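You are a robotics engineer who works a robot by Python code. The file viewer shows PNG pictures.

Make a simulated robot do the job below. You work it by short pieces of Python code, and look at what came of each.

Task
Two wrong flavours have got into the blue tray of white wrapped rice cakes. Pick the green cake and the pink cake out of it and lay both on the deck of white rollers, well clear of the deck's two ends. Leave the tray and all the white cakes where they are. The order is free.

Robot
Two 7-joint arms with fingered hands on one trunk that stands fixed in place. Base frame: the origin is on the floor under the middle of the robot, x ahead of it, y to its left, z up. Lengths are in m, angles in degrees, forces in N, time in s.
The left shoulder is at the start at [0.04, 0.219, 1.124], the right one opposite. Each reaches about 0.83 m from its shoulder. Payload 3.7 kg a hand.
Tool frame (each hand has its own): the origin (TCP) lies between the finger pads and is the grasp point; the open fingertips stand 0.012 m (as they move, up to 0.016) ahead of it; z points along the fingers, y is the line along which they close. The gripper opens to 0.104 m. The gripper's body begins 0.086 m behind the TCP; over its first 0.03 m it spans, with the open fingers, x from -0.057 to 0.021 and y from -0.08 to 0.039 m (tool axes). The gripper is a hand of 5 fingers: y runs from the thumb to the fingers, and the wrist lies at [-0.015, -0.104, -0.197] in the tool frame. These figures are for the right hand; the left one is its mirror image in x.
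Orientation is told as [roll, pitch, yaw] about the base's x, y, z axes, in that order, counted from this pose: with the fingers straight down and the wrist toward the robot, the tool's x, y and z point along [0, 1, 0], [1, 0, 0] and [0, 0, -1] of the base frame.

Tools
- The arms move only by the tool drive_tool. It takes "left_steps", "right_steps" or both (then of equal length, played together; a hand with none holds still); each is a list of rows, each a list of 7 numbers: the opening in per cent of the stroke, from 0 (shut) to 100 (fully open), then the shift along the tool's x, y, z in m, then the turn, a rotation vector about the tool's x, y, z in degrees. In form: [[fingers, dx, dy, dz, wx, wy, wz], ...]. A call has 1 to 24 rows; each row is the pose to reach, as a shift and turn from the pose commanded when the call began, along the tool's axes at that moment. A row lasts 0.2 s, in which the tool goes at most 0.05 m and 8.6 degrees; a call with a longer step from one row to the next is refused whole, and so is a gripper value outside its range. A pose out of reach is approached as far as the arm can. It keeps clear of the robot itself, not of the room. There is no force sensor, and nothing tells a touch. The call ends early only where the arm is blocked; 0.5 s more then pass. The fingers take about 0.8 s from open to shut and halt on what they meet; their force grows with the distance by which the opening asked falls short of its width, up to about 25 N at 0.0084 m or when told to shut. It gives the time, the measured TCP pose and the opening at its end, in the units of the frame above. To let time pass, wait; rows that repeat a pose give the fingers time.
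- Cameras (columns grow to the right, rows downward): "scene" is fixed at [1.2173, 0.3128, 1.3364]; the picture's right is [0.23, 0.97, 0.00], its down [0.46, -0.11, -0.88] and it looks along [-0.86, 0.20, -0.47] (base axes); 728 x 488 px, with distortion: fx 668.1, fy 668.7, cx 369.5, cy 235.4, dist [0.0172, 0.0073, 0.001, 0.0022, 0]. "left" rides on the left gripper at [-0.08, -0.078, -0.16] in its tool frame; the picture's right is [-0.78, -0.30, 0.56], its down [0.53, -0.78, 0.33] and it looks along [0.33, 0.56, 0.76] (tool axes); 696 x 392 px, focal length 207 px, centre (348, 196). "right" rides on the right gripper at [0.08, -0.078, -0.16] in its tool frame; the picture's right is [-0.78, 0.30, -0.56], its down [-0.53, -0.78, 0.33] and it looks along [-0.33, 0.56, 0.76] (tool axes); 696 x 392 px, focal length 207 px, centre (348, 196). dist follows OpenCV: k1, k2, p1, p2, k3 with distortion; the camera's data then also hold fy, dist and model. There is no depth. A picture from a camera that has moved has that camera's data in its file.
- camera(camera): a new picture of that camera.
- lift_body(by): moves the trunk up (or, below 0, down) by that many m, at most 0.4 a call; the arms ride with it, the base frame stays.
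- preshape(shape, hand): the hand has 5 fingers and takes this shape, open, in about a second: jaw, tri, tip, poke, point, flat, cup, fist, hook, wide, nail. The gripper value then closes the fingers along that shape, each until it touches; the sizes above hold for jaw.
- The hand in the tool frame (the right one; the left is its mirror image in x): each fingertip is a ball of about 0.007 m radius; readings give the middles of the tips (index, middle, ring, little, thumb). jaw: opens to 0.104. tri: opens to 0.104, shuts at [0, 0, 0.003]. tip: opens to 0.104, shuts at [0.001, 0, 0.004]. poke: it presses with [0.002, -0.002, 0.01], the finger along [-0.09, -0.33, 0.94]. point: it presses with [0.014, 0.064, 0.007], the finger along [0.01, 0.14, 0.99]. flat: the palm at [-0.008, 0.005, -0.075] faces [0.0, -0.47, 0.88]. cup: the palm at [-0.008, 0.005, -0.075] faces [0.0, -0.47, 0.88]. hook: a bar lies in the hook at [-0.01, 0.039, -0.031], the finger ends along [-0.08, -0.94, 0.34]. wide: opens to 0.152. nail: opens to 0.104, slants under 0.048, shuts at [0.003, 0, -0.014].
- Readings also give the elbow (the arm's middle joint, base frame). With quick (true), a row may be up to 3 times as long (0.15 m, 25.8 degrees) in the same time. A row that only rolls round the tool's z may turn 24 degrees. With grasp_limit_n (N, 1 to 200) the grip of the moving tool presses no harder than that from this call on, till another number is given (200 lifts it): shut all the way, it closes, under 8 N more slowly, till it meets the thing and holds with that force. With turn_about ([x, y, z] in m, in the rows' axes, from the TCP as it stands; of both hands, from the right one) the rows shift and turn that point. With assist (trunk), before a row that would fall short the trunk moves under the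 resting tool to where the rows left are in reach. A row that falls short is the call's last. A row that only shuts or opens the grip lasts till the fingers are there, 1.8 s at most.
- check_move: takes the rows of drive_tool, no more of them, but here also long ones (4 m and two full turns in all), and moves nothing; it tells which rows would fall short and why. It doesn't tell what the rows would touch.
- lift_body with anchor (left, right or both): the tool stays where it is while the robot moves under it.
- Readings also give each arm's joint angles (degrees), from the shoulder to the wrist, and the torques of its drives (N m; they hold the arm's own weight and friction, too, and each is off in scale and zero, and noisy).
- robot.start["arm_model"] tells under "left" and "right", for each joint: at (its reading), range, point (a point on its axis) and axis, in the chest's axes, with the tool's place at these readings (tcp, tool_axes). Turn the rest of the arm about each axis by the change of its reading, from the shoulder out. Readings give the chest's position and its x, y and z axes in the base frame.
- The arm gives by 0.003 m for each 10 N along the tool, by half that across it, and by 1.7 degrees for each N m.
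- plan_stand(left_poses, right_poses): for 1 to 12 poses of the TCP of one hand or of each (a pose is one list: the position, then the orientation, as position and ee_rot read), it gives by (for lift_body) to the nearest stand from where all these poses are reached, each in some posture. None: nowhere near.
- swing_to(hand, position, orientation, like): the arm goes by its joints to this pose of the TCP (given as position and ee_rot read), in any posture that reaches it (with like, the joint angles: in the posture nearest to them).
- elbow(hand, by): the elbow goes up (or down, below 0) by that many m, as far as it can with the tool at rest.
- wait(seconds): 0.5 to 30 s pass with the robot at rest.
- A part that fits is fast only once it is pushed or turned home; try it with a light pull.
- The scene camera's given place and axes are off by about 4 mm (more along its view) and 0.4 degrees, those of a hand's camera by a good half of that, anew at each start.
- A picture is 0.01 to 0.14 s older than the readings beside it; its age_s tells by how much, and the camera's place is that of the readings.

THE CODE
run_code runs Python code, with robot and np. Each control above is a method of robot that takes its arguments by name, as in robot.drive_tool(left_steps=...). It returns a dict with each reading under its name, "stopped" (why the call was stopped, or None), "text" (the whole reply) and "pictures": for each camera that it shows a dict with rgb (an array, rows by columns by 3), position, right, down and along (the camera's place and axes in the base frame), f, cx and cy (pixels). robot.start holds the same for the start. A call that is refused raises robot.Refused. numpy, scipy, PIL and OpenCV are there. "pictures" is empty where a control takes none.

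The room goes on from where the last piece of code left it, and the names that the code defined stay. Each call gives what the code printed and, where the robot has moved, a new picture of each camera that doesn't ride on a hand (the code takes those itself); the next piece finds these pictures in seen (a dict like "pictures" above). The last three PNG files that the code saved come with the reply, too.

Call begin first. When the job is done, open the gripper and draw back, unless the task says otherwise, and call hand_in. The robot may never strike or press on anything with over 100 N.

Request:
begin()

```text
The code runs in /workdir/runs/start0.
t: 0.0
left_position: [0.2489, 0.3474, 1.0701]
left_ee_rot: [-0.1, 0.0, 0.0]
left_gripper_width: 0.1038
left_shape: jaw
left_fingertips: [[-0.006, 0.0577, 0.0034], [0.011, 0.0585, 0.004], [0.0277, 0.0599, 0.0], [0.0436, 0.0564, -0.0188], [0.0002, -0.0587, 0.0015]]
left_joint angles: [68.4, 124.6, -33.9, 143.9, 110.1, -68.5, 31.0]
left_joint torques: [-0.91, 3.28, 4.24, -4.41, -0.44, 0.68, 0.0]
left_elbow: [-0.1106, 0.4869, 1.2013]
right_position: [0.4225, 0.0551, 1.0208]
right_ee_rot: [0.0, 0.0, 0.0]
right_gripper_width: 0.1035
right_shape: jaw
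right_fingertips: [[0.0064, 0.0578, 0.0027], [-0.0111, 0.0589, 0.0042], [-0.028, 0.0589, 0.0], [-0.0434, 0.0579, -0.0189], [0.0001, -0.0589, 0.0018]]
right_joint angles: [124.0, 8.1, -104.5, 108.3, -97.7, 76.8, -78.4]
right_joint torques: [11.53, 3.06, 5.33, -3.18, -1.0, -0.02, 0.05]
right_elbow: [0.3054, -0.2448, 1.2946]
trunk travel left (down, up): [-0.361, 0.11]
chest position: [0.0005, 0.0018, 1.1236]
chest axes: [[1.0, -0.0004, -0.0002], [0.0004, 1.0, -0.0019], [0.0002, 0.0019, 1.0]]
at 0 s; pictures: scene
```

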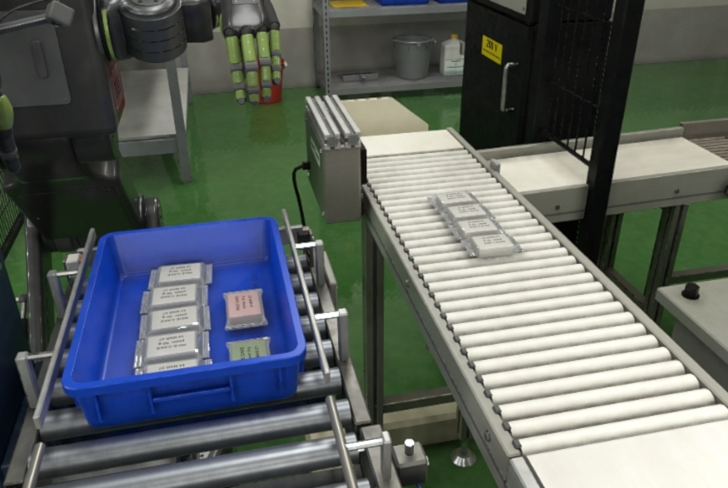

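```python
from PIL import Image
import json
print(robot.start.keys())
print(robot.start['arm_model'])
P={}
for c in ['scene','left','right']:
    r=robot.camera(camera=c)
    p=r['pictures'][c]
    P[c]=p
    print(c,{k:v for k,v in p.items() if k!='rgb'})
    im=Image.fromarray(p['rgb']); im=im.resize((im.width*2,im.height*2),Image.LANCZOS); im.save(f'{c}0.png')
print(r['text'])
```

```text
dict_keys(['stopped', 'text', 't', 'left_position', 'left_ee_rot', 'left_gripper_width', 'left_shape', 'left_fingertips', 'left_joint angles', 'left_joint torques', 'left_elbow', 'right_position', 'right_ee_rot', 'right_gripper_width', 'right_shape', 'right_fingertips', 'right_joint angles', 'right_joint torques', 'right_elbow', 'trunk travel left (down, up)', 'chest position', 'chest axes', 'pictures', 'arm_model'])
{'left': {'at': [68.43, 124.65, -33.86, 143.91, 110.14, -68.47, 30.95], 'range': [[-66.0, 170.0], [-23.0, 147.0], [-147.0, 147.0], [2.0, 144.0], [-164.0, 164.0], [-115.0, 115.0], [-172.0, 172.0]], 'point': [[0.0398, 0.1485, 0.0009], [0.0398, 0.217, 0.001], [-0.0105, 0.2953, 0.021], [-0.1132, 0.4842, 0.0799], [-0.0272, 0.4541, 0.1095], [0.1436, 0.3588, 0.1466], [0.1767, 0.3589, 0.1026]], 'axis': [[0.0, -1.0, -0.0019], [0.3675, -0.0017, 0.93], [0.5287, -0.8223, -0.2105], [0.4306, 0.4736, -0.7683], [-0.8581, 0.4786, -0.186], [-0.4109, -0.8572, -0.3104], [-0.6015, -0.001, 0.7989]], 'slides': [False, False, False, False, False, False, False], 'tcp': [0.248, 0.3441, -0.0508], 'tool_axes': [[0.0, 1.0, 0.0013], [1.0, 0.0, -0.0004], [-0.0004, 0.0013, -1.0]]}, 'right': {'at': [123.97, 8.1, -104.54, 108.33, -97.73, 76.77, -78.44], 'range': [[-66.0, 170.0], [-23.0, 147.0], [-147.0, 147.0], [2.0, 144.0], [-164.0, 164.0], [-115.0, 115.0], [-172.0, 172.0]], 'point': [[0.0398, -0.1527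, 0.0003], [0.0398, -0.2212, 0.0002], [0.118, -0.2347, 0.0528], [0.3053, -0.2471, 0.173], [0.3209, -0.1543, 0.1548], [0.3173, 0.0358, 0.0956], [0.3505, 0.0359, 0.0517]], 'axis': [[0.0, -1.0, -0.0019], [0.5589, 0.0016, -0.8292], [0.821, -0.1419, 0.553], [-0.5117, 0.247, 0.8229], [-0.0176, 0.9546, -0.2975], [-0.7824, -0.1984, -0.5903], [0.6019, 0.002, -0.7985]], 'slides': [False, False, False, False, False, False, False], 'tcp': [0.4218, 0.0513, -0.1016], 'tool_axes': [[0.0004, 1.0, 0.0028], [1.0, -0.0004, 0.0001], [0.0001, 0.0028, -1.0]]}}
scene {'position': array([1.2173, 0.3128, 1.3364]), 'right': array([0.2287, 0.9735, 0.    ]), 'down': array([ 0.4563, -0.1072, -0.8834]), 'along': array([-0.86  ,  0.202 , -0.4687]), 'f': 668.1, 'cx': 369.5, 'cy': 235.4, 'fy': 668.7, 'dist': array([0.0172, 0.0073, 0.001 , 0.0022, 0.    ]), 'model': 'radial', 'age_s': 0.053}
left {'position': array([0.1718, 0.2688, 1.2314]), 'right': array([-0.2964, -0.777 , -0.5554]), 'down': array([-0.777 ,  0.5344, -0.3328]), 'along': array([ 0.5554,  0.3329, -0.7621]), 'f': 207.1, 'cx': 348.0, 'cy': 196.0, 'age_s': 0.029}
right {'position': array([0.3444, 0.135 , 1.1804]), 'right': array([ 0.2953, -0.7753,  0.5582]), 'down': array([-0.7764, -0.5352, -0.3326]), 'along': array([ 0.5567, -0.3352, -0.7601]), 'f': 207.1, 'cx': 348.0, 'cy': 196.0, 'age_s': 0.036}
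taken
at 0 s; pictures: scene0.png, left0.png, right0.png
```

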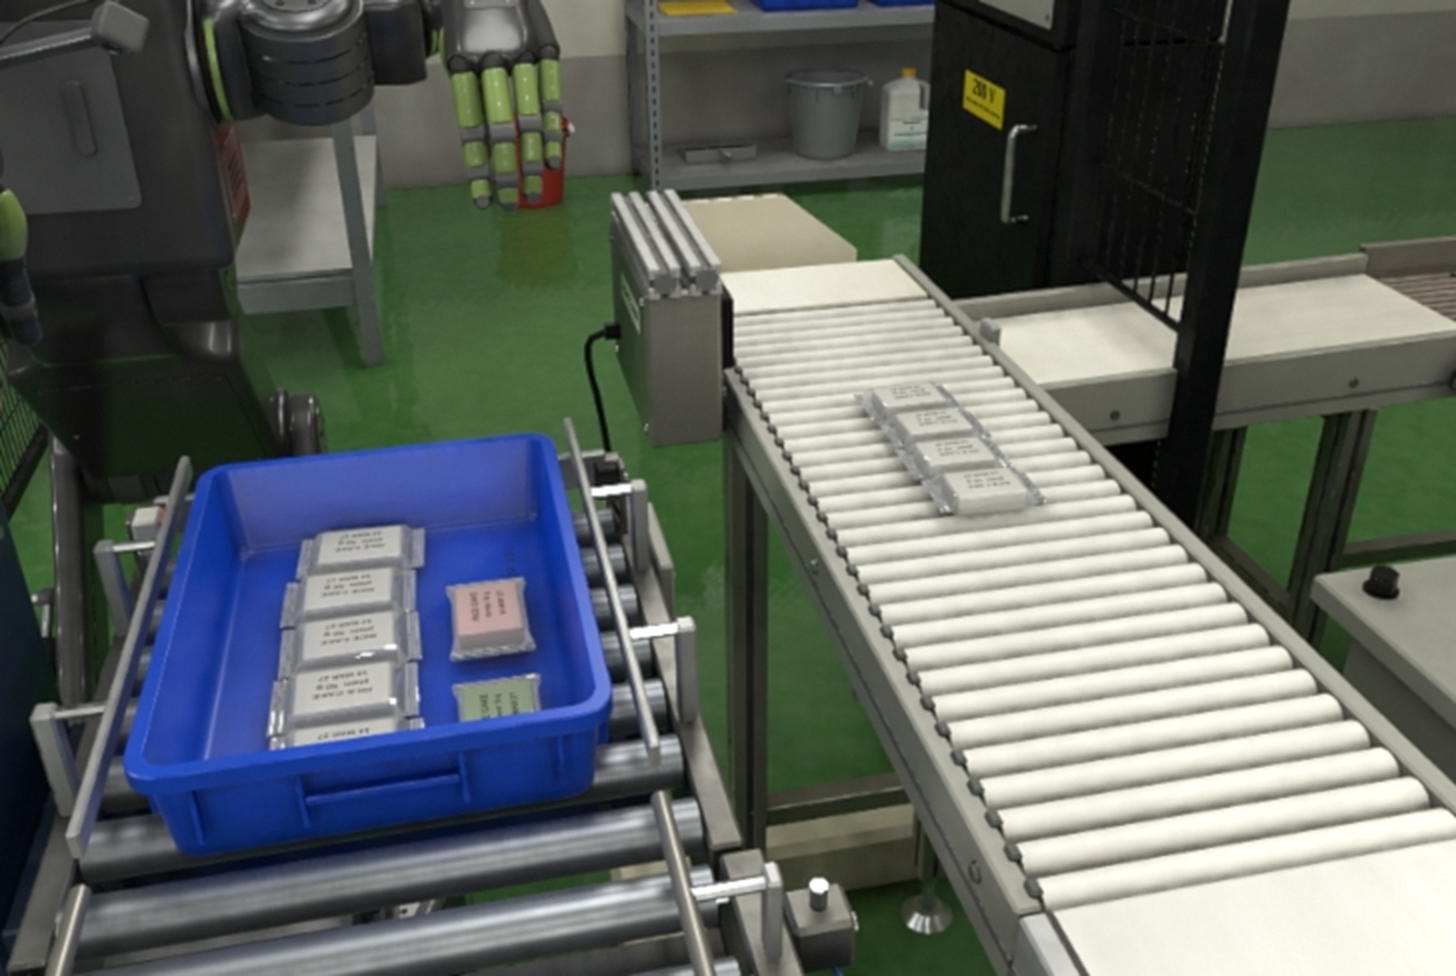

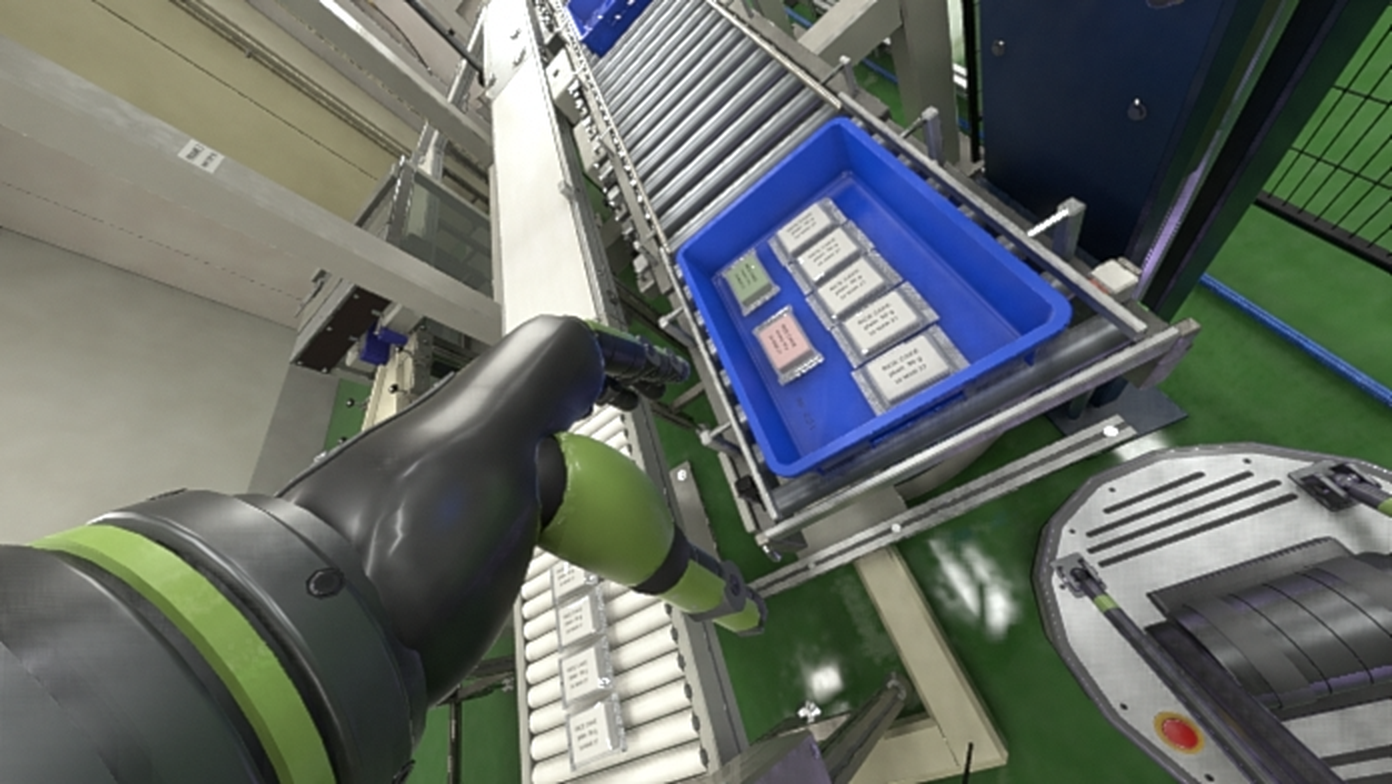

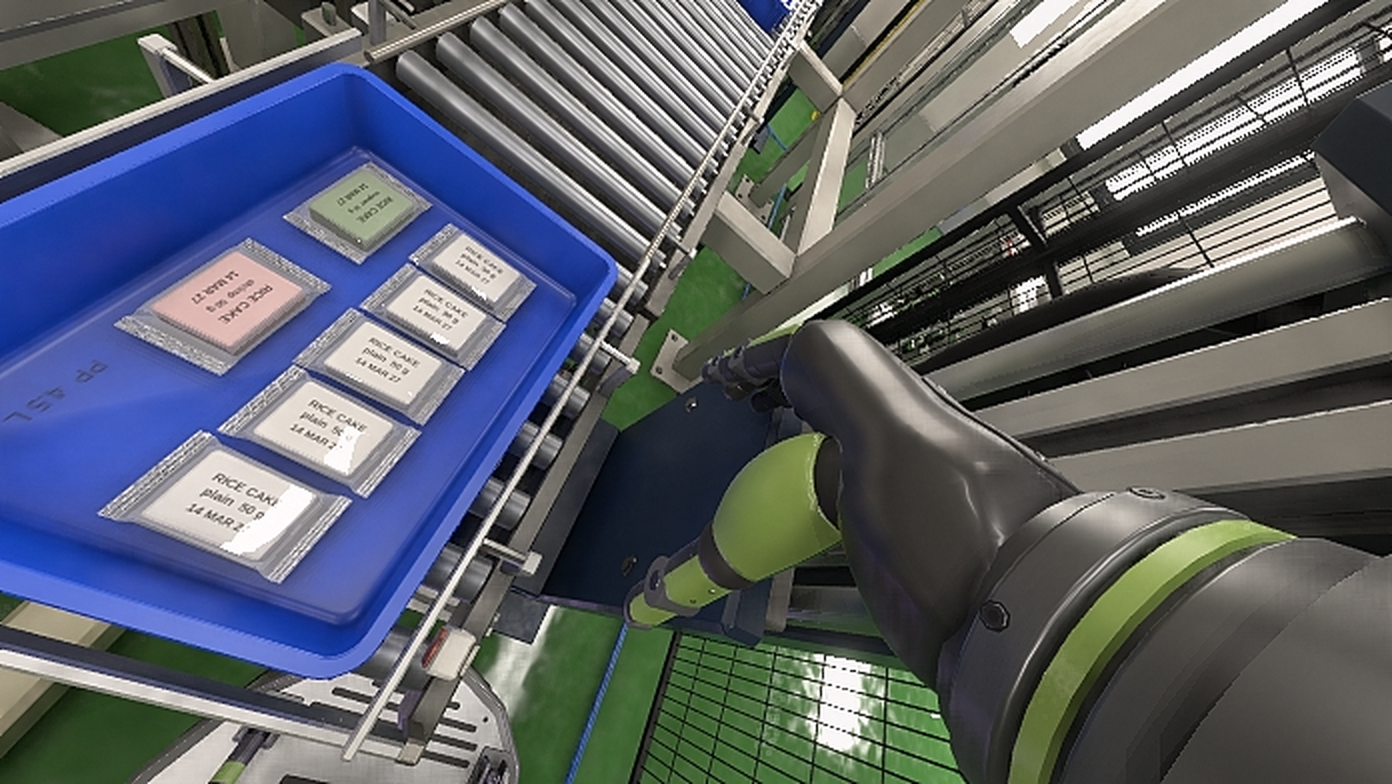

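```python
import cv2
from PIL import ImageDraw
def ray(p,u,v):
    fx=p['f']; fy=p.get('fy',fx)
    if 'dist' in p and p['dist'] is not None:
        K=np.array([[fx,0,p['cx']],[0,fy,p['cy']],[0,0,1.]])
        x,y=cv2.undistortPoints(np.array([[[u,v]]],float),K,np.array(p['dist'],float))[0,0]
    else:
        x=(u-p['cx'])/fx; y=(v-p['cy'])/fy
    d=np.array(p['along'])+x*np.array(p['right'])+y*np.array(p['down'])
    return np.array(p['position'],float),d/np.linalg.norm(d)
def proj(p,X):
    d=np.array(X,float)-np.array(p['position'])
    c=np.array([d@np.array(p['right']),d@np.array(p['down']),d@np.array(p['along'])])
    fx=p['f']; fy=p.get('fy',fx)
    if 'dist' in p and p['dist'] is not None:
        K=np.array([[fx,0,p['cx']],[0,fy,p['cy']],[0,0,1.]])
        return cv2.projectPoints(c[None],np.zeros(3),np.zeros(3),K,np.array(p['dist'],float))[0][0,0]
    return np.array([p['cx']+fx*c[0]/c[2],p['cy']+fy*c[1]/c[2]])
def tri(obs):
    A=np.zeros((3,3));b=np.zeros(3);R=[]
    for p,u,v in obs:
        o,d=ray(p,u,v); M=np.eye(3)-np.outer(d,d);A+=M;b+=M@o;R.append((o,M))
    X=np.linalg.solve(A,b)
    return X,[round(float(np.linalg.norm(M@(X-o))),4) for o,M in R]
def onz(p,u,v,z):
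    o,d=ray(p,u,v); return o+d*(z-o[2])/d[2]
def crop(p,box,s,name,step=10,marks=()):
    x0,y0,x1,y1=box
    im=Image.fromarray(p['rgb']).crop(box).resize(((x1-x0)*s,(y1-y0)*s),Image.BICUBIC)
    d=ImageDraw.Draw(im)
    for x in range((x0//step+1)*step,x1,step):
        X=(x-x0+.5)*s; d.line([X,0,X,6],fill='yellow'); d.text((X-8,8),str(x),fill='yellow')
    for y in range((y0//step+1)*step,y1,step):
        Y=(y-y0+.5)*s; d.line([0,Y,6,Y],fill='yellow'); d.text((8,Y-5),str(y),fill='yellow')
    for m in marks:
        u,v=proj(p,m); X=(u-x0+.5)*s;Y=(v-y0+.5)*s
        d.ellipse([X-3,Y-3,X+3,Y+3],outline='red')
    im.save(name)
crop(P['scene'],(200,270,320,380),8,'a.png')
crop(P['left'],(330,110,440,220),8,'b.png')
crop(P['right'],(40,60,240,200),6,'c.png')
```

```text
at 0 s; pictures: a.png, b.png, c.png
```

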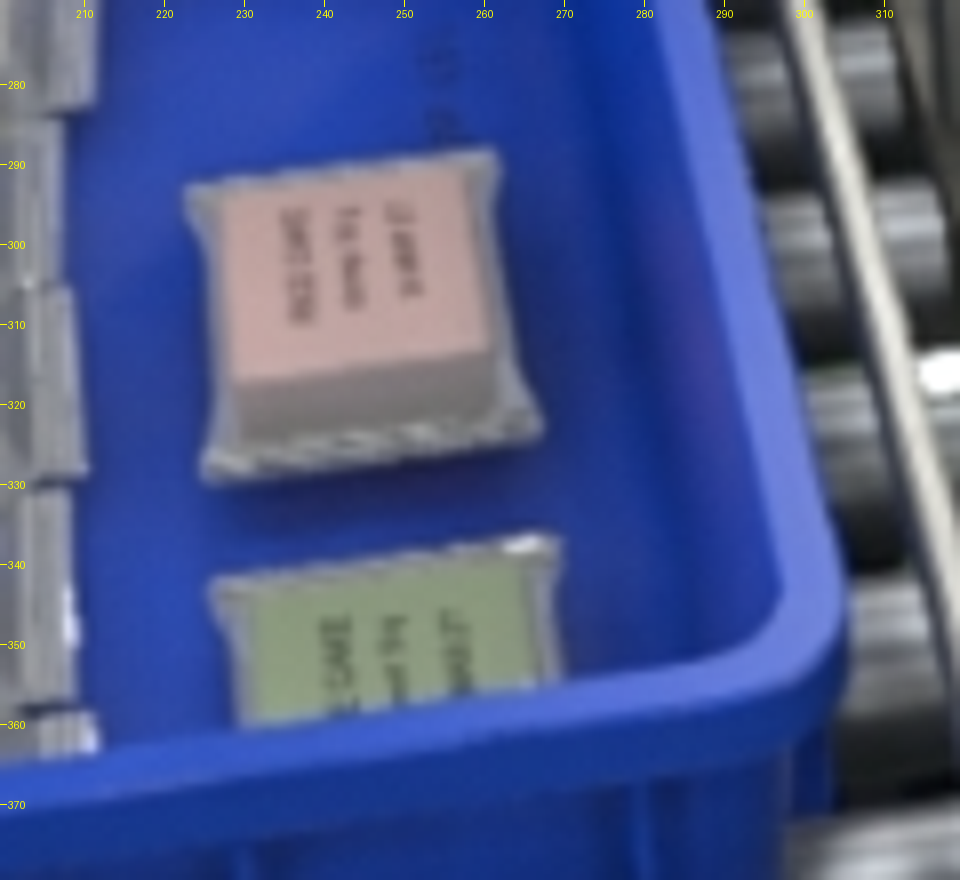

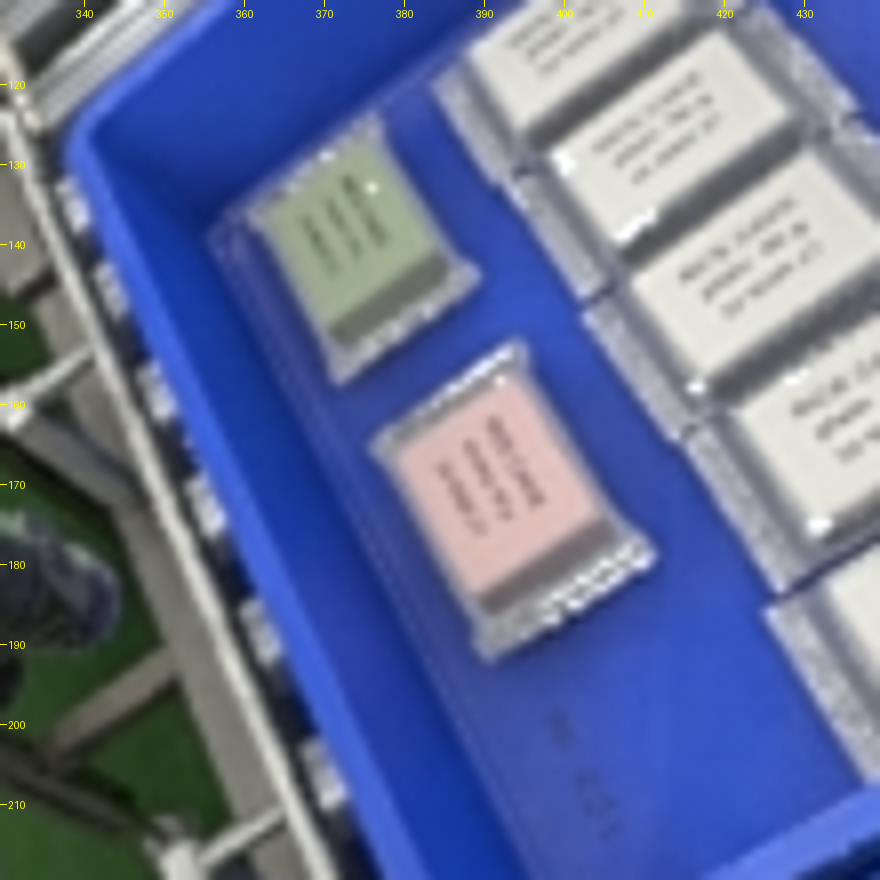

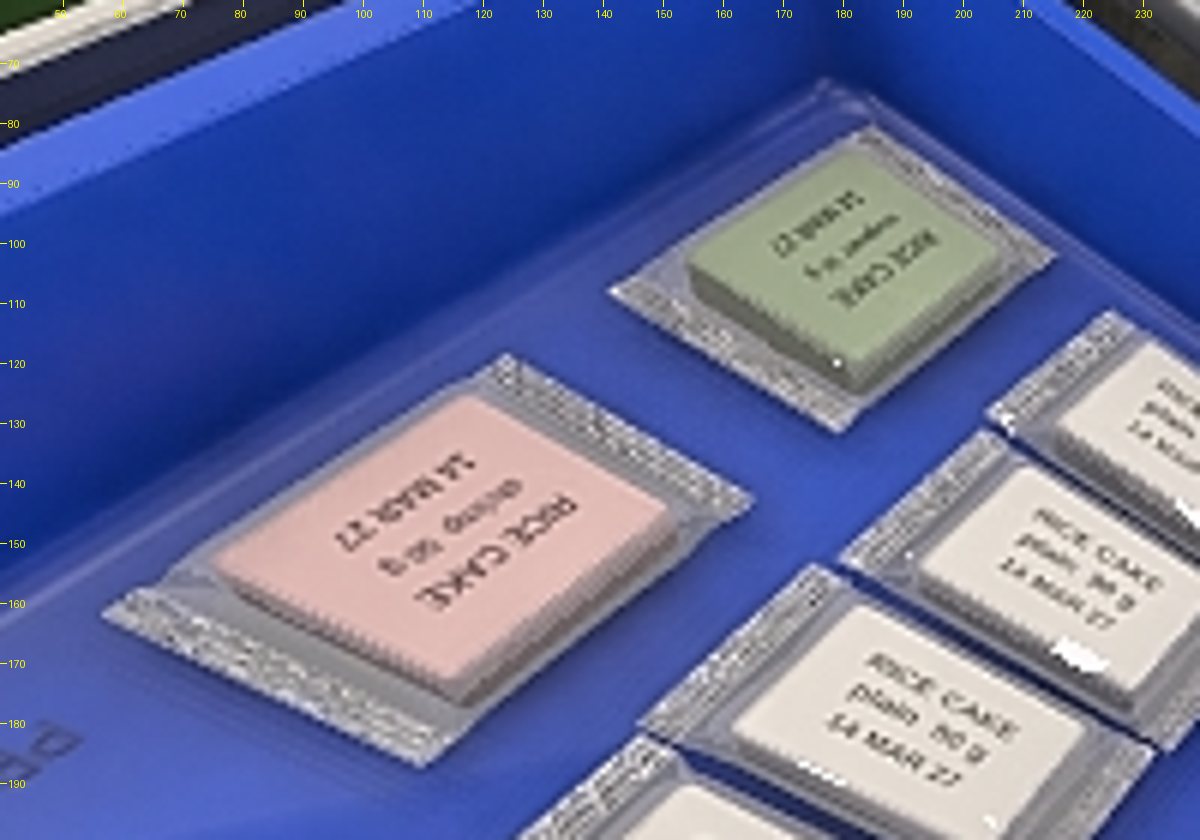

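```python
np.set_printoptions(precision=4,suppress=True)
S,L,R=P['scene'],P['left'],P['right']
pk=[[(S,227,294),(L,405,173.5),(R,115,172.5)],[(S,257,290.5),(L,389,184),(R,75.5,153)],[(S,260.5,313),(L,379,166.5),(R,117,125)],[(S,228.5,316.7),(L,393,156),(R,151,144)]]
gr=[[(S,230,343),(L,384.5,141),(R,181,121)],[(S,264.5,339.5),(L,370.5,150),(R,154,103)],[(L,362.5,136),(R,182,84)],[(L,375,126.5),(R,206,100.5)]]
for n,g in (('pink',pk),('green',gr)):
    for o in g: print(n,*tri(o))
print('seal pink')
for o in [[(S,222.5,292.5),(L,411.5,179),(R,110,187)],[(S,261.5,288),(L,390,192),(R,56.5,161.5)],[(S,267,324),(L,375.5,165),(R,124,118)],[(S,224.5,329.5),(L,394.5,152),(R,165,143)]]: print(*tri(o))
print('rim')
for o in [[(S,303,345),(L,338,127),(R,175,32)],[(S,63,385),(L,421,59),(R,307,131)],[(S,100,234),(L,535,157),(R,172,337)],[(S,274,218),(L,390,238)]]: print(*tri(o))
crop(S,(400,160,560,280),6,'a.png')
crop(L,(240,190,380,392),5,'b.png')
```

```text
pink [0.4236 0.2948 0.8347] [0.0049, 0.0015, 0.0063]
pink [0.4238 0.3359 0.834 ] [0.0048, 0.0019, 0.0066]
pink [0.4795 0.3364 0.8346] [0.004, 0.0024, 0.0062]
pink [0.4797 0.2953 0.8359] [0.0037, 0.0032, 0.0066]
green [0.5351 0.2945 0.835 ] [0.0036, 0.0022, 0.0056]
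green [0.538  0.3354 0.8346] [0.0046, 0.0027, 0.0068]
green [0.6041 0.3374 0.8256] [0.0042, 0.0042]
green [0.6021 0.296  0.8273] [0.0035, 0.0035]
seal pink
[0.4073 0.2892 0.8277] [0.0045, 0.0023, 0.0065]
[0.4082 0.3431 0.8274] [0.0047, 0.0025, 0.0069]
[0.4958 0.3431 0.8273] [0.0038, 0.0027, 0.0062]
[0.4944 0.2887 0.8272] [0.0037, 0.0025, 0.006]
rim
[0.6296 0.3718 0.8855] [0.0062, 0.0034, 0.0094]
[0.6297 0.1299 0.8833] [0.0007, 0.0016, 0.0017]
[0.2981 0.1295 0.8846] [0.0017, 0.0035, 0.003]
[0.2971 0.3768 0.8822] [0.0028, 0.0028]
at 0 s; pictures: a.png, b.png
```

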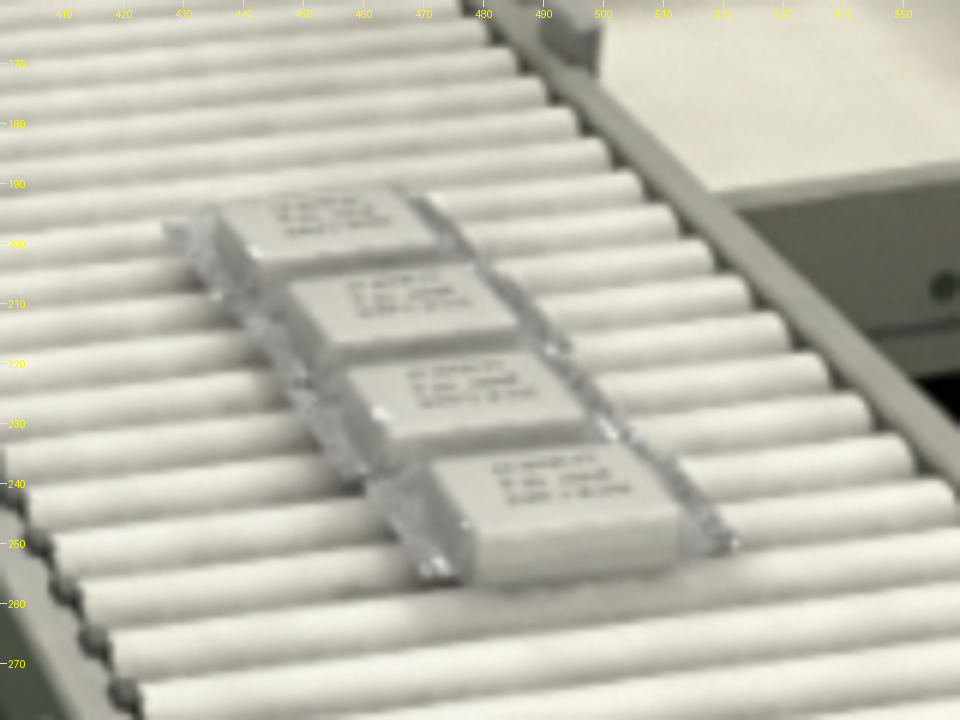

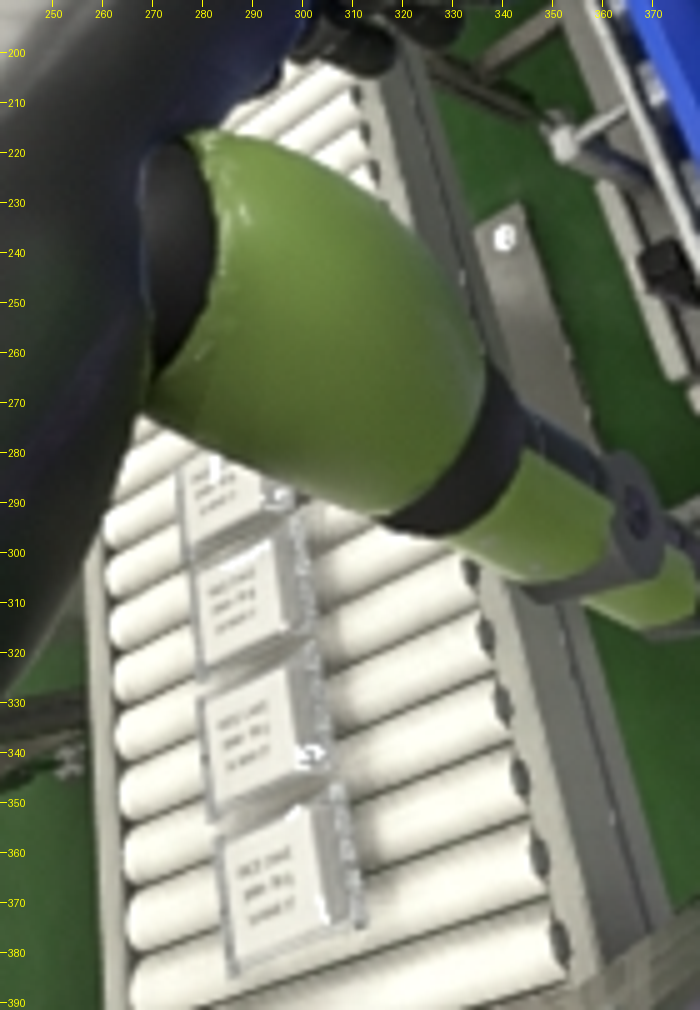

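```python
for o in [[(S,435.5,193.5),(L,305,374)],[(S,465,190.5),(L,288,381.5)],[(S,447,206),(L,298,343.5)],[(S,456.5,221),(L,296,315.5)],[(S,442,203),(L,300.5,351)]]: print(*tri(o))
for z in (0.80,0.82,0.84,0.86):
    print(z,[onz(S,u,v,z) for u,v in [(367,157),(465,149),(521,455),(727,408),(476,246),(512,243)]])
```

```text
[0.1493 0.6873 0.825 ] [0.0021, 0.0021]
[0.1465 0.7452 0.8226] [0.0034, 0.0034]
[0.2062 0.691  0.8268] [0.0005, 0.0005]
[0.2625 0.6882 0.8245] [0.0011, 0.0011]
[0.191  0.687  0.8262] [0.0004, 0.0004]
0.8 [array([-0.126 ,  0.6226,  0.8   ]), array([-0.1232,  0.8494,  0.8   ]), array([0.7503, 0.5865, 0.8   ]), array([0.7364, 0.8458, 0.8   ]), array([0.31  , 0.7076, 0.8   ]), array([0.3139, 0.77  , 0.8   ])]
0.82 [array([-0.0759,  0.6111,  0.82  ]), array([-0.0732,  0.8294,  0.82  ]), array([0.7677, 0.5763, 0.82  ]), array([0.7543, 0.8259, 0.82  ]), array([0.3439, 0.6929, 0.82  ]), array([0.3476, 0.7529, 0.82  ])]
0.84 [array([-0.0258,  0.5995,  0.84  ]), array([-0.0232,  0.8094,  0.84  ]), array([0.7851, 0.5661, 0.84  ]), array([0.7722, 0.8061, 0.84  ]), array([0.3777, 0.6782, 0.84  ]), array([0.3813, 0.7359, 0.84  ])]
0.86 [array([0.0242, 0.588 , 0.86  ]), array([0.0267, 0.7894, 0.86  ]), array([0.8025, 0.5559, 0.86  ]), array([0.7901, 0.7862, 0.86  ]), array([0.4115, 0.6634, 0.86  ]), array([0.415 , 0.7188, 0.86  ])]
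at 0 s; pictures: none, as the robot has not moved
```

```python
from scipy.spatial.transform import Rotation as Rot
print(tri([(L,499,23.5),(R,345.5,202.5)]),tri([(L,568,55),(R,314,283)]))
print(tri([(L,410,25),(R,395,138)]))
R0=np.array([[0,1,0],[1,0,0],[0,0,-1.]]).T
def Rm(rpy): return Rot.from_euler('xyz',rpy,degrees=True).as_matrix()@R0
for yaw in (90,-90,0):
    for pos in ([0.452,0.315,0.825],[0.565,0.315,0.825],[0.565,0.315,0.98],[0.43,0.715,0.82],[0.52,0.715,0.82],[0.52,0.715,0.97]):
        try:
            r=robot.plan_stand(left_poses=[pos+[0,0,yaw]]); print(yaw,pos,r['text'])
        except Exception as e: print(yaw,pos,e)
crop(R,(330,0,696,392),3,'a.png',step=20)
crop(L,(400,0,696,260),4,'b.png',step=20)
```

```text
(array([0.537 , 0.0138, 0.9001]), [0.0031, 0.0031]) (array([0.3968, 0.0153, 0.9012]), [0.0023, 0.0023])
(array([-0.1856,  0.3698,  1.4811]), [0.0362, 0.0362])
90 [0.452, 0.315, 0.825] by: 0.0
90 [0.565, 0.315, 0.825] by: -0.1
90 [0.565, 0.315, 0.98] by: 0.0
90 [0.43, 0.715, 0.82] by: -0.1
90 [0.52, 0.715, 0.82] by: None
90 [0.52, 0.715, 0.97] by: None
-90 [0.452, 0.315, 0.825] by: 0.0
-90 [0.565, 0.315, 0.825] by: -0.1
-90 [0.565, 0.315, 0.98] by: 0.0
-90 [0.43, 0.715, 0.82] by: None
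-90 [0.52, 0.715, 0.82] by: None
-90 [0.52, 0.715, 0.97] by: None
0 [0.452, 0.315, 0.825] by: 0.0
0 [0.565, 0.315, 0.825] by: 0.0
0 [0.565, 0.315, 0.98] by: 0.0
0 [0.43, 0.715, 0.82] by: None
0 [0.52, 0.715, 0.82] by: None
0 [0.52, 0.715, 0.97] by: None
at 0 s; pictures: scene, a.png, b.png
```

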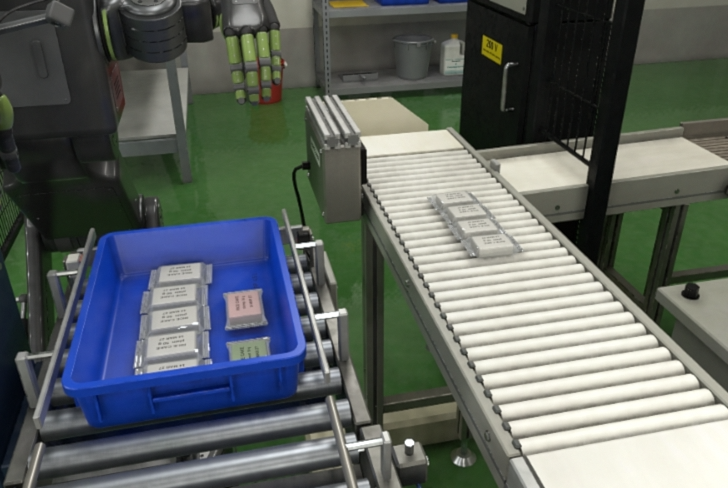

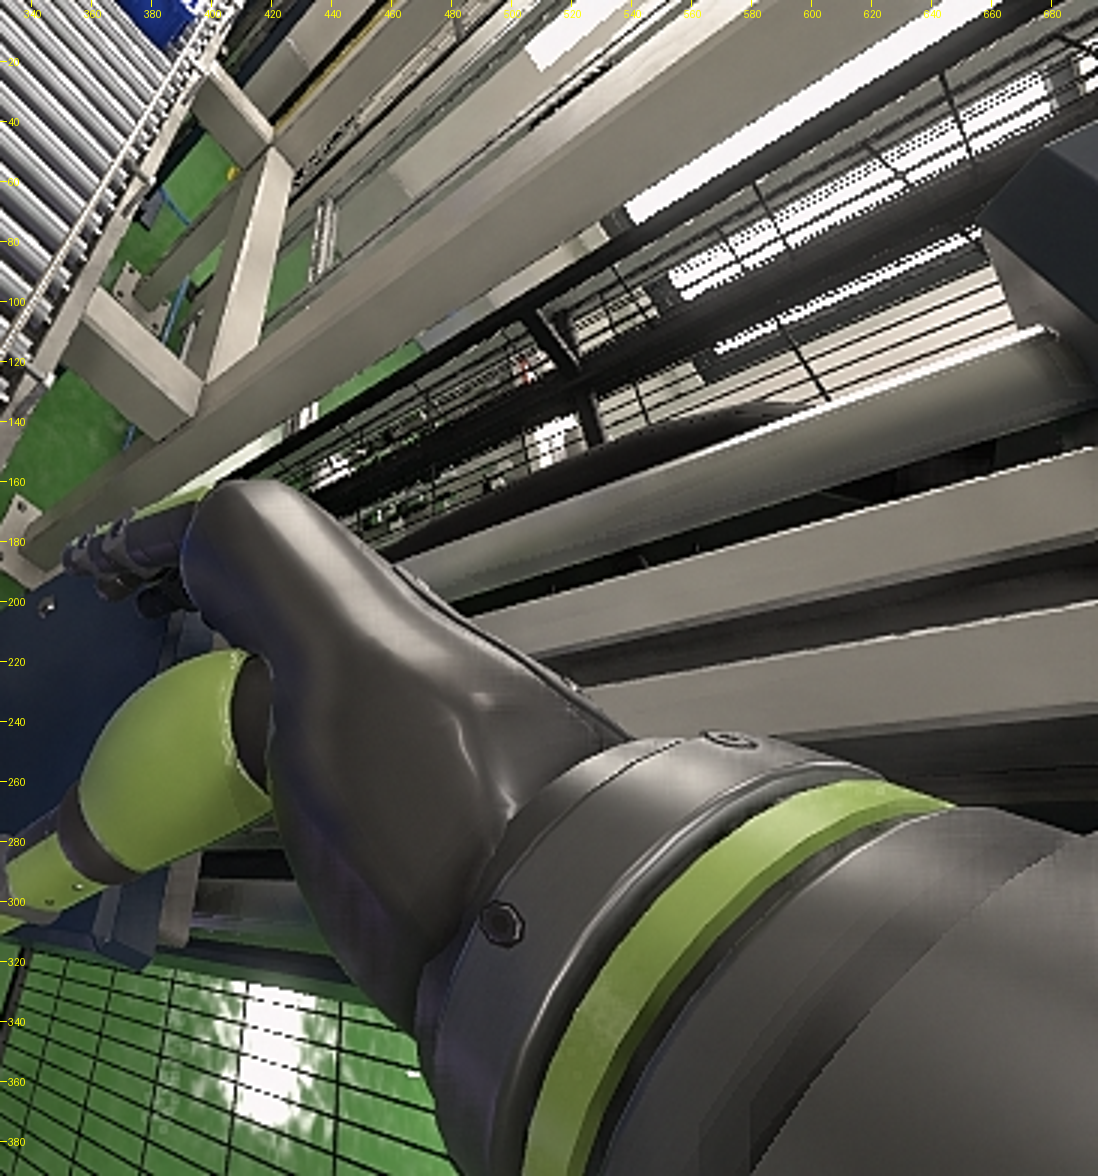

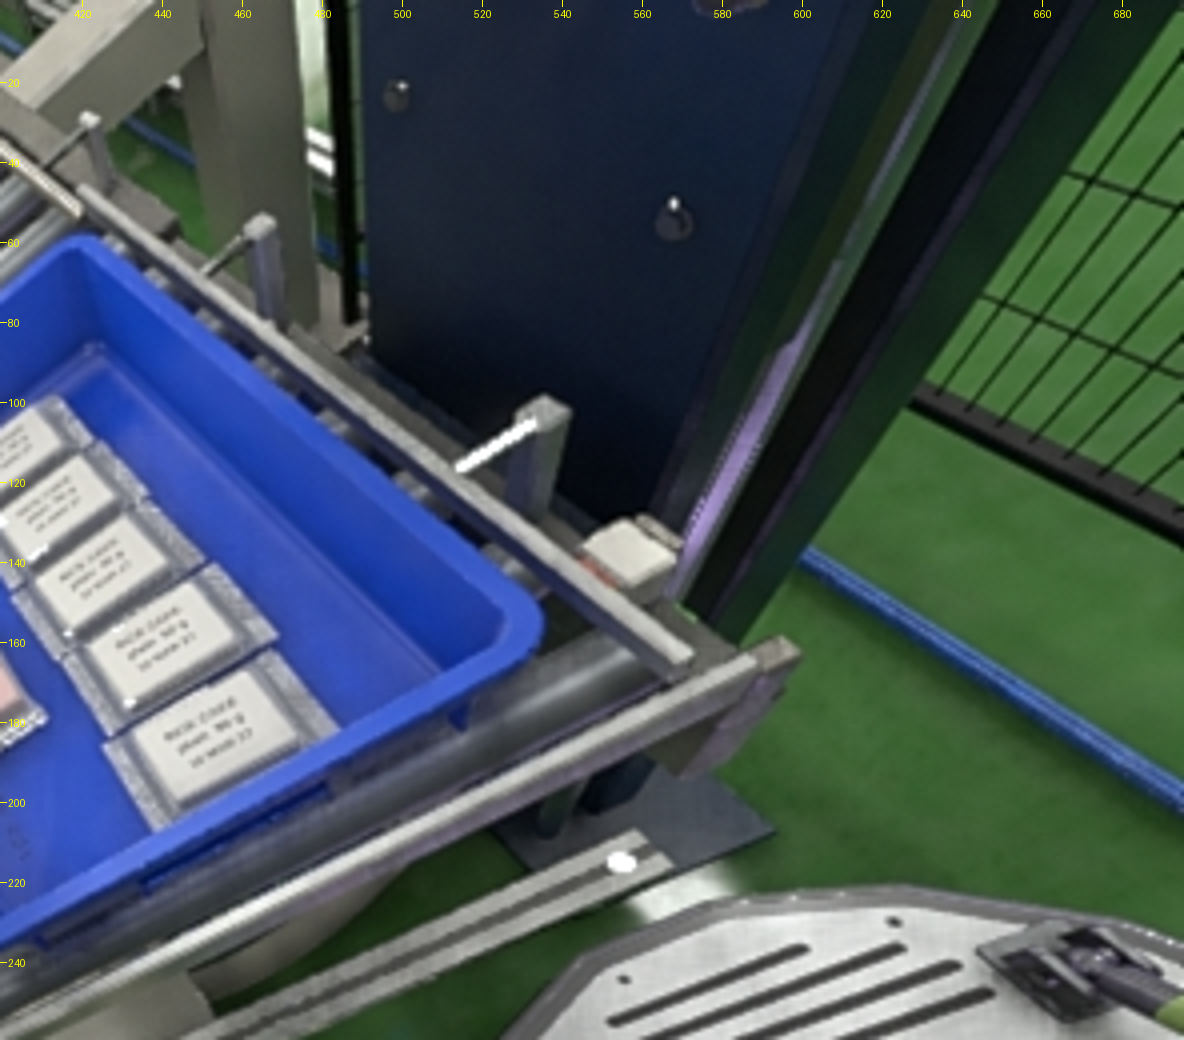

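```python
from scipy.optimize import least_squares
AM=robot.start['arm_model']
def fk(q,hand='left',chest=np.array([0.0005,0.0018,1.1236])):
    m=AM[hand]; T=np.eye(4); pts=[]
    for i in range(7):
        a=np.array(m['axis'][i]);a=a/np.linalg.norm(a); p=np.array(m['point'][i])
        pts.append(T[:3,:3]@p+T[:3,3]+chest)
        Ri=Rot.from_rotvec(a*np.radians(q[i]-m['at'][i])).as_matrix()
        Ti=np.eye(4);Ti[:3,:3]=Ri;Ti[:3,3]=p-Ri@p; T=T@Ti
    return T[:3,:3]@np.array(m['tcp'])+T[:3,3]+chest, T[:3,:3]@np.array(m['tool_axes']).T, np.array(pts)
def ik(pos,Rt,q0,hand='left',chest=np.array([0.0005,0.0018,1.1236]),w=1e-5):
    rg=np.array(AM[hand]['range']); q0=np.clip(q0,rg[:,0]+2.1,rg[:,1]-2.1)
    def f(q):
        p,Rr,_=fk(q,hand,chest)
        return np.r_[p-pos,0.2*Rot.from_matrix(Rr@Rt.T).as_rotvec(),w*(q-q0)]
    s=least_squares(f,q0,bounds=(rg[:,0]+2,rg[:,1]-2))
    return s.x,np.linalg.norm(s.fun[:6])
q0=np.array(robot.start['left_joint angles'])
for rpy in ([0,0,90],[0,-10,90],[0,0,45],[0,0,0]):
  for pos in ([0.452,0.315,0.98],[0.452,0.315,0.825],[0.565,0.315,0.825],[0.43,0.68,0.82],[0.43,0.715,0.82],[0.50,0.68,0.82],[0.43,0.76,0.82]):
    q,e=ik(np.array(pos),Rm(rpy),q0); print(rpy,pos,np.round(q),round(e,4),fk(q)[2][3])
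print(Rm([0,-10,90]))
```

```text
[0, 0, 90] [0.452, 0.315, 0.98] [-45. 145.  38. 106.  97. -91. 142.] 0.0 [0.2411 0.3903 1.3015]
[0, 0, 90] [0.452, 0.315, 0.825] [  75.   48.  -89.  103.   56. -113.  143.] 0.0 [0.2601 0.4406 1.0652]
[0, 0, 90] [0.565, 0.315, 0.825] [  71.   32.  -76.   71.   43. -110.  122.] 0.0 [0.3053 0.3716 1.0381]
[0, 0, 90] [0.43, 0.68, 0.82] [ 53.  73. -61.  68.  46. -78.  90.] 0.0 [0.1319 0.518  1.0686]
[0, 0, 90] [0.43, 0.715, 0.82] [ 56.  72. -62.  58.  47. -73.  83.] 0.0 [0.1423 0.5143 1.0671]
[0, 0, 90] [0.5, 0.68, 0.82] [ 67.  58. -69.  44.  44. -74.  82.] 0.0 [0.2112 0.4789 1.0599]
[0, 0, 90] [0.43, 0.76, 0.82] [ 62.  67. -65.  41.  49. -66.  73.] 0.0 [0.1687 0.5035 1.0657]
[0, -10, 90] [0.452, 0.315, 0.98] [ -55.  145.   48.  106.   89. -105.  147.] 0.0 [0.2668 0.3882 1.2696]
[0, -10, 90] [0.452, 0.315, 0.825] [  85.   41. -107.  101.   61. -113.  151.] 0.0 [0.2907 0.4128 1.0986]
[0, -10, 90] [0.565, 0.315, 0.825] [  72.   28.  -83.   69.   39. -113.  125.] 0.0 [0.3166 0.3514 1.0404]
[0, -10, 90] [0.43, 0.68, 0.82] [ 50.  73. -61.  74.  35. -81.  98.] 0.0 [0.1303 0.5172 1.0623]
[0, -10, 90] [0.43, 0.715, 0.82] [ 52.  72. -62.  66.  35. -75.  93.] 0.0 [0.1359 0.5153 1.0615]
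[0, -10, 90] [0.5, 0.68, 0.82] [ 63.  59. -69.  52.  33. -77.  92.] 0.0 [0.2032 0.4814 1.0501]
[0, -10, 90] [0.43, 0.76, 0.82] [ 55.  69. -64.  52.  37. -68.  86.] 0.0 [0.1519 0.5091 1.0592]
[0, 0, 45] [0.452, 0.315, 0.98] [  75.   60.  -61.  122.   53. -113.   91.] 0.0 [0.2115 0.4844 1.0901]
[0, 0, 45] [0.452, 0.315, 0.825] [ 51.  59. -64. 119.  33. -98.  97.] 0.0 [0.1854 0.4818 1.0206]
[0, 0, 45] [0.565, 0.315, 0.825] [ 63.  46. -69.  92.  34. -89.  87.] 0.0 [0.2509 0.4344 1.0236]
[0, 0, 45] [0.43, 0.68, 0.82] [ 42.  85. -59.  74.  64. -44.  47.] 0.0 [0.0767 0.5337 1.1008]
[0, 0, 45] [0.43, 0.715, 0.82] [ 44.  83. -58.  63.  70. -43.  35.] 0.0 [0.0883 0.5312 1.0911]
[0, 0, 45] [0.5, 0.68, 0.82] [ 55.  71. -60.  56.  61. -50.  37.] 0.0 [0.1451 0.5127 1.0638]
[0, 0, 45] [0.43, 0.76, 0.82] [ 49.  77. -58.  46.  78. -43.  17.] 0.0 [0.1157 0.5235 1.0748]
[0, 0, 0] [0.452, 0.315, 0.98] [ 66.  74. -52. 122.  66. -80.  45.] 0.0 [0.1391 0.5195 1.0952]
[0, 0, 0] [0.452, 0.315, 0.825] [ 43.  73. -57. 120.  44. -60.  53.] 0.0 [0.1235 0.517  1.0528]
[0, 0, 0] [0.565, 0.315, 0.825] [ 57.  56. -63.  94.  50. -60.  39.] 0.0 [0.2046 0.4734 1.0287]
[0, 0, 0] [0.43, 0.68, 0.82] [ 37.  81. -48.  52. 115. -48. -43.] 0.0 [0.0916 0.5293 1.0801]
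[0, 0, 0] [0.43, 0.715, 0.82] [ 45.  73. -42.  34. 109. -57. -54.] 0.0 [0.1277 0.5174 1.0597]
[0, 0, 0] [0.5, 0.68, 0.82] [ 60.  62. -48.  26.  99. -57. -50.] 0.0 [0.1868 0.4921 1.0547]
[0, 0, 0] [0.43, 0.76, 0.82] [ 64.  64. -54.   8. 111. -61. -70.] 0.0158 [0.1839 0.4969 1.0689]
[[-1.      0.      0.    ]
 [ 0.      0.9848  0.1736]
 [ 0.      0.1736 -0.9848]]
at 0 s; pictures: none, as the robot has not moved
```

```python
last=robot.start
def state(r=None):
    global last
    if r is not None: last=r
    return last
def pose(hand='left'):
    return np.array(last[hand+'_position']),Rm(last[hand+'_ee_rot'])
G={'left':100,'right':100}
def rows_to(pos,Rt,hand='left',g=None,step=0.025,astep=6,frm=None):
    p0,Ra=pose(hand) if frm is None else frm
    g=G[hand] if g is None else g
    d=Ra.T@(np.array(pos)-p0); w=Rot.from_matrix(Ra.T@Rt).as_rotvec(degrees=True)
    n=int(max(1,np.ceil(np.linalg.norm(d)/step),np.ceil(np.linalg.norm(w)/astep)))
    return [[float(g)]+[float(x) for x in d*k/n]+[float(x) for x in w*k/n] for k in range(1,n+1)]
def show(r,hand='left'):
    print('t',r['t'],'stopped',r['stopped'],'pos',r[hand+'_position'],'rot',r[hand+'_ee_rot'],'w',r[hand+'_gripper_width'],'q',r[hand+'_joint angles'],'elbow',r[hand+'_elbow'],'chest',r['chest position'],'tq',r[hand+'_joint torques'])
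def go(pos,rpy,hand='left',g=None,step=0.025,astep=6,**kw):
    Rt=Rm(rpy) if len(np.shape(rpy))==1 else rpy
    rows=rows_to(pos,Rt,hand,g,step,astep)
    assert len(rows)<=24,len(rows)
    if g is not None: G[hand]=g
    r=robot.drive_tool(**{hand+'_steps':rows},**kw); state(r); show(r,hand)
    return r
def chk(pos,rpy,hand='left',step=0.025,astep=6):
    r=robot.check_move(**{hand+'_steps':rows_to(pos,Rm(rpy),hand,None,step,astep)}); print(r['text']); return r
def snap(c,name=None,s=2):
    p=robot.camera(camera=c)['pictures'][c]
    if name:
        im=Image.fromarray(p['rgb']); im.resize((im.width*s,im.height*s),Image.LANCZOS).save(name)
    return p
chk([0.38,0.36,1.06],[0,0,-35])
r=go([0.38,0.36,1.06],[0,0,-35])
print(r['text'])
L1=snap('left','a.png')
```

```text
every row is in reach
left fingertips at the last pose, as now bent (base frame): [[0.423, 0.321, 1.059], [0.434, 0.335, 1.058], [0.444, 0.348, 1.062], [0.451, 0.362, 1.081], [0.331, 0.393, 1.06]]
t 1.9 stopped None pos [0.3803, 0.3608, 1.0592] rot [-0.1, 0.1, -35.1] w 0.1038 q [58.6, 89.5, -31.0, 114.8, 106.4, -78.4, -6.8] elbow [0.0616, 0.5356, 1.1326] chest [0.0006, 0.0014, 1.1228] tq [6.13, 5.97, 5.92, -1.8, 0.11, 0.79, -0.03]
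t: 1.9
left_position: [0.3803, 0.3608, 1.0592]
left_ee_rot: [-0.1, 0.1, -35.1]
left_gripper_width: 0.1038
left_shape: jaw
left_fingertips: [[-0.006, 0.0577, 0.0034], [0.011, 0.0585, 0.004], [0.0277, 0.0599, 0.0], [0.0436, 0.0564, -0.0188], [0.0002, -0.0587, 0.0015]]
left_joint angles: [58.6, 89.5, -31.0, 114.8, 106.4, -78.4, -6.8]
left_joint torques: [6.13, 5.97, 5.92, -1.8, 0.11, 0.79, -0.03]
left_elbow: [0.0616, 0.5356, 1.1326]
right_position: [0.4229, 0.0549, 1.0211]
right_ee_rot: [0.0, 0.0, 0.0]
right_gripper_width: 0.1035
right_shape: jaw
right_fingertips: [[0.0064, 0.0578, 0.0027], [-0.0111, 0.0589, 0.0042], [-0.028, 0.0589, 0.0], [-0.0434, 0.0579, -0.0189], [0.0001, -0.0589, 0.0018]]
right_joint angles: [124.1, 8.2, -104.5, 108.4, -97.7, 76.8, -78.4]
right_joint torques: [11.07, 2.56, 4.66, -4.11, -1.04, -0.01, -0.01]
right_elbow: [0.3054, -0.2448, 1.2946]
left joints allow a turn about the tool's z of: [160.0, -70.0]
trunk travel left (down, up): [-0.361, 0.11]
chest position: [0.0006, 0.0014, 1.1228]
chest axes: [[1.0, 0.0, -0.0008], [0.0, 1.0, -0.002], [0.0008, 0.002, 1.0]]
at 2 s; pictures: scene, a.png
```

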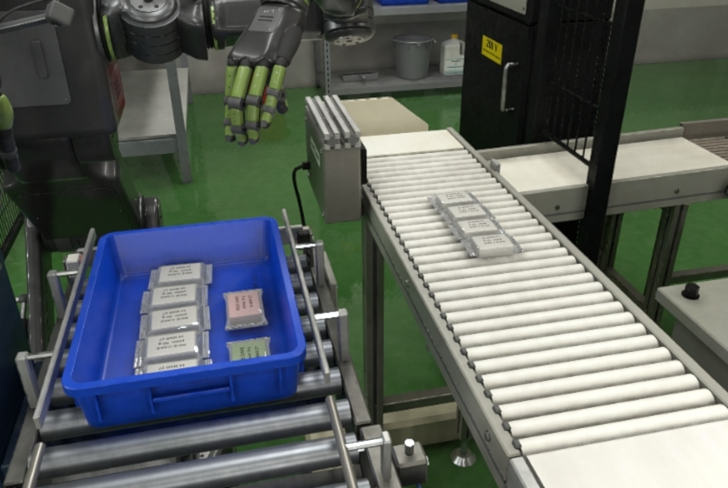

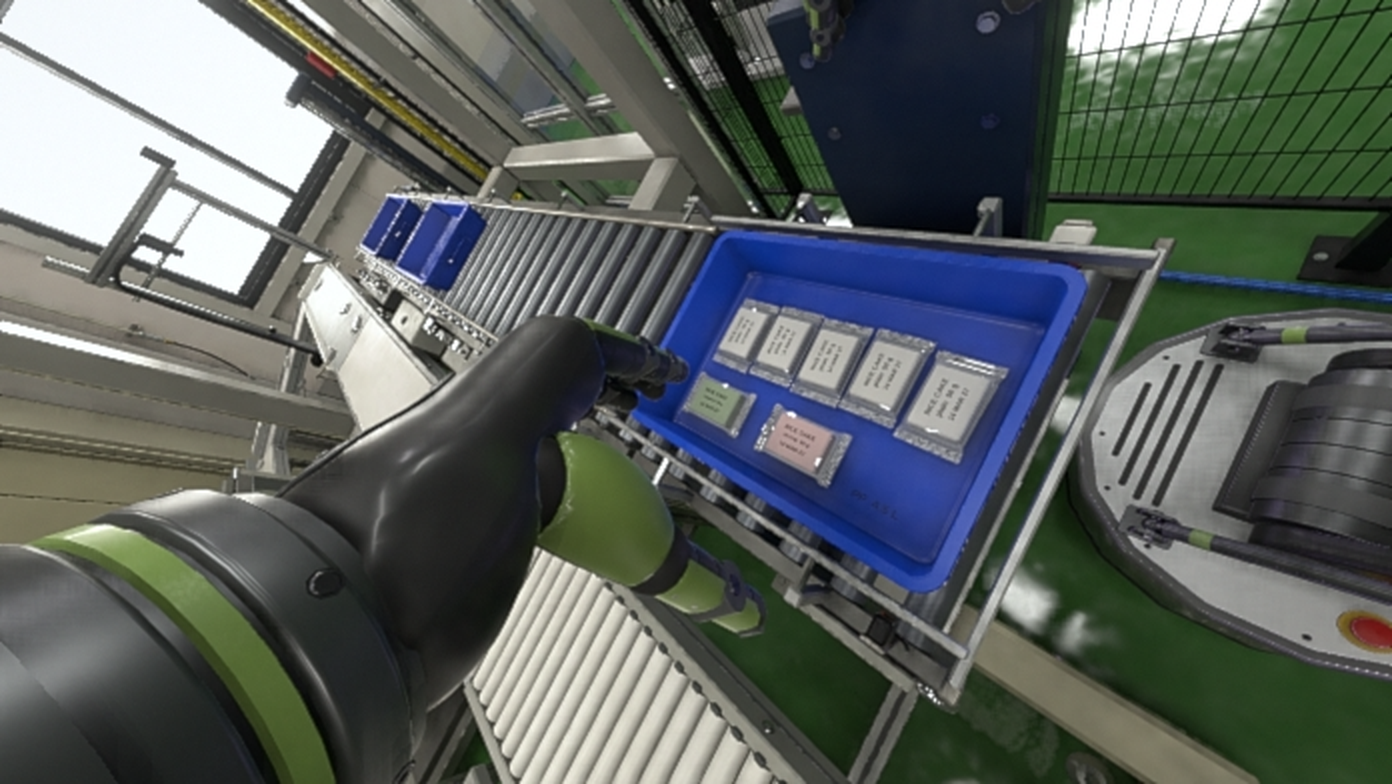

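```python
def ony(p,u,v,y):
    o,d=ray(p,u,v); return o+d*(y-o[1])/d[1]
print(ony(L1,384,9,0.014),ony(L1,403.5,30,0.014),ony(L1,494,11,0.014))
chk([0.47,0.40,0.98],[0,0,45])
r=go([0.47,0.40,0.98],[0,0,45])
chk([0.47,0.38,0.96],[0,0,90])
```

```text
[0.5613 0.014  1.023 ] [0.54   0.014  0.9809] [0.3986 0.014  0.98  ]
every row is in reach
left fingertips at the last pose, as now bent (base frame): [[0.514, 0.436, 0.98], [0.503, 0.448, 0.979], [0.492, 0.461, 0.983], [0.479, 0.47, 1.002], [0.427, 0.357, 0.981]]
t 5.7 stopped None pos [0.4703, 0.3989, 0.9825] rot [-0.2, -0.2, 45.2] w 0.1038 q [60.8, 65.6, -42.7, 114.1, 47.9, -107.0, 74.3] elbow [0.1708, 0.5018, 1.0683] chest [0.0029, 0.0022, 1.1234] tq [11.28, 4.21, 6.21, 0.72, -0.75, 0.13, -0.02]
every row is in reach
left fingertips at the last pose, as now bent (base frame): [[0.475, 0.438, 0.957], [0.458, 0.439, 0.956], [0.441, 0.44, 0.96], [0.426, 0.437, 0.979], [0.469, 0.321, 0.958]]
at 6 s; pictures: scene
```

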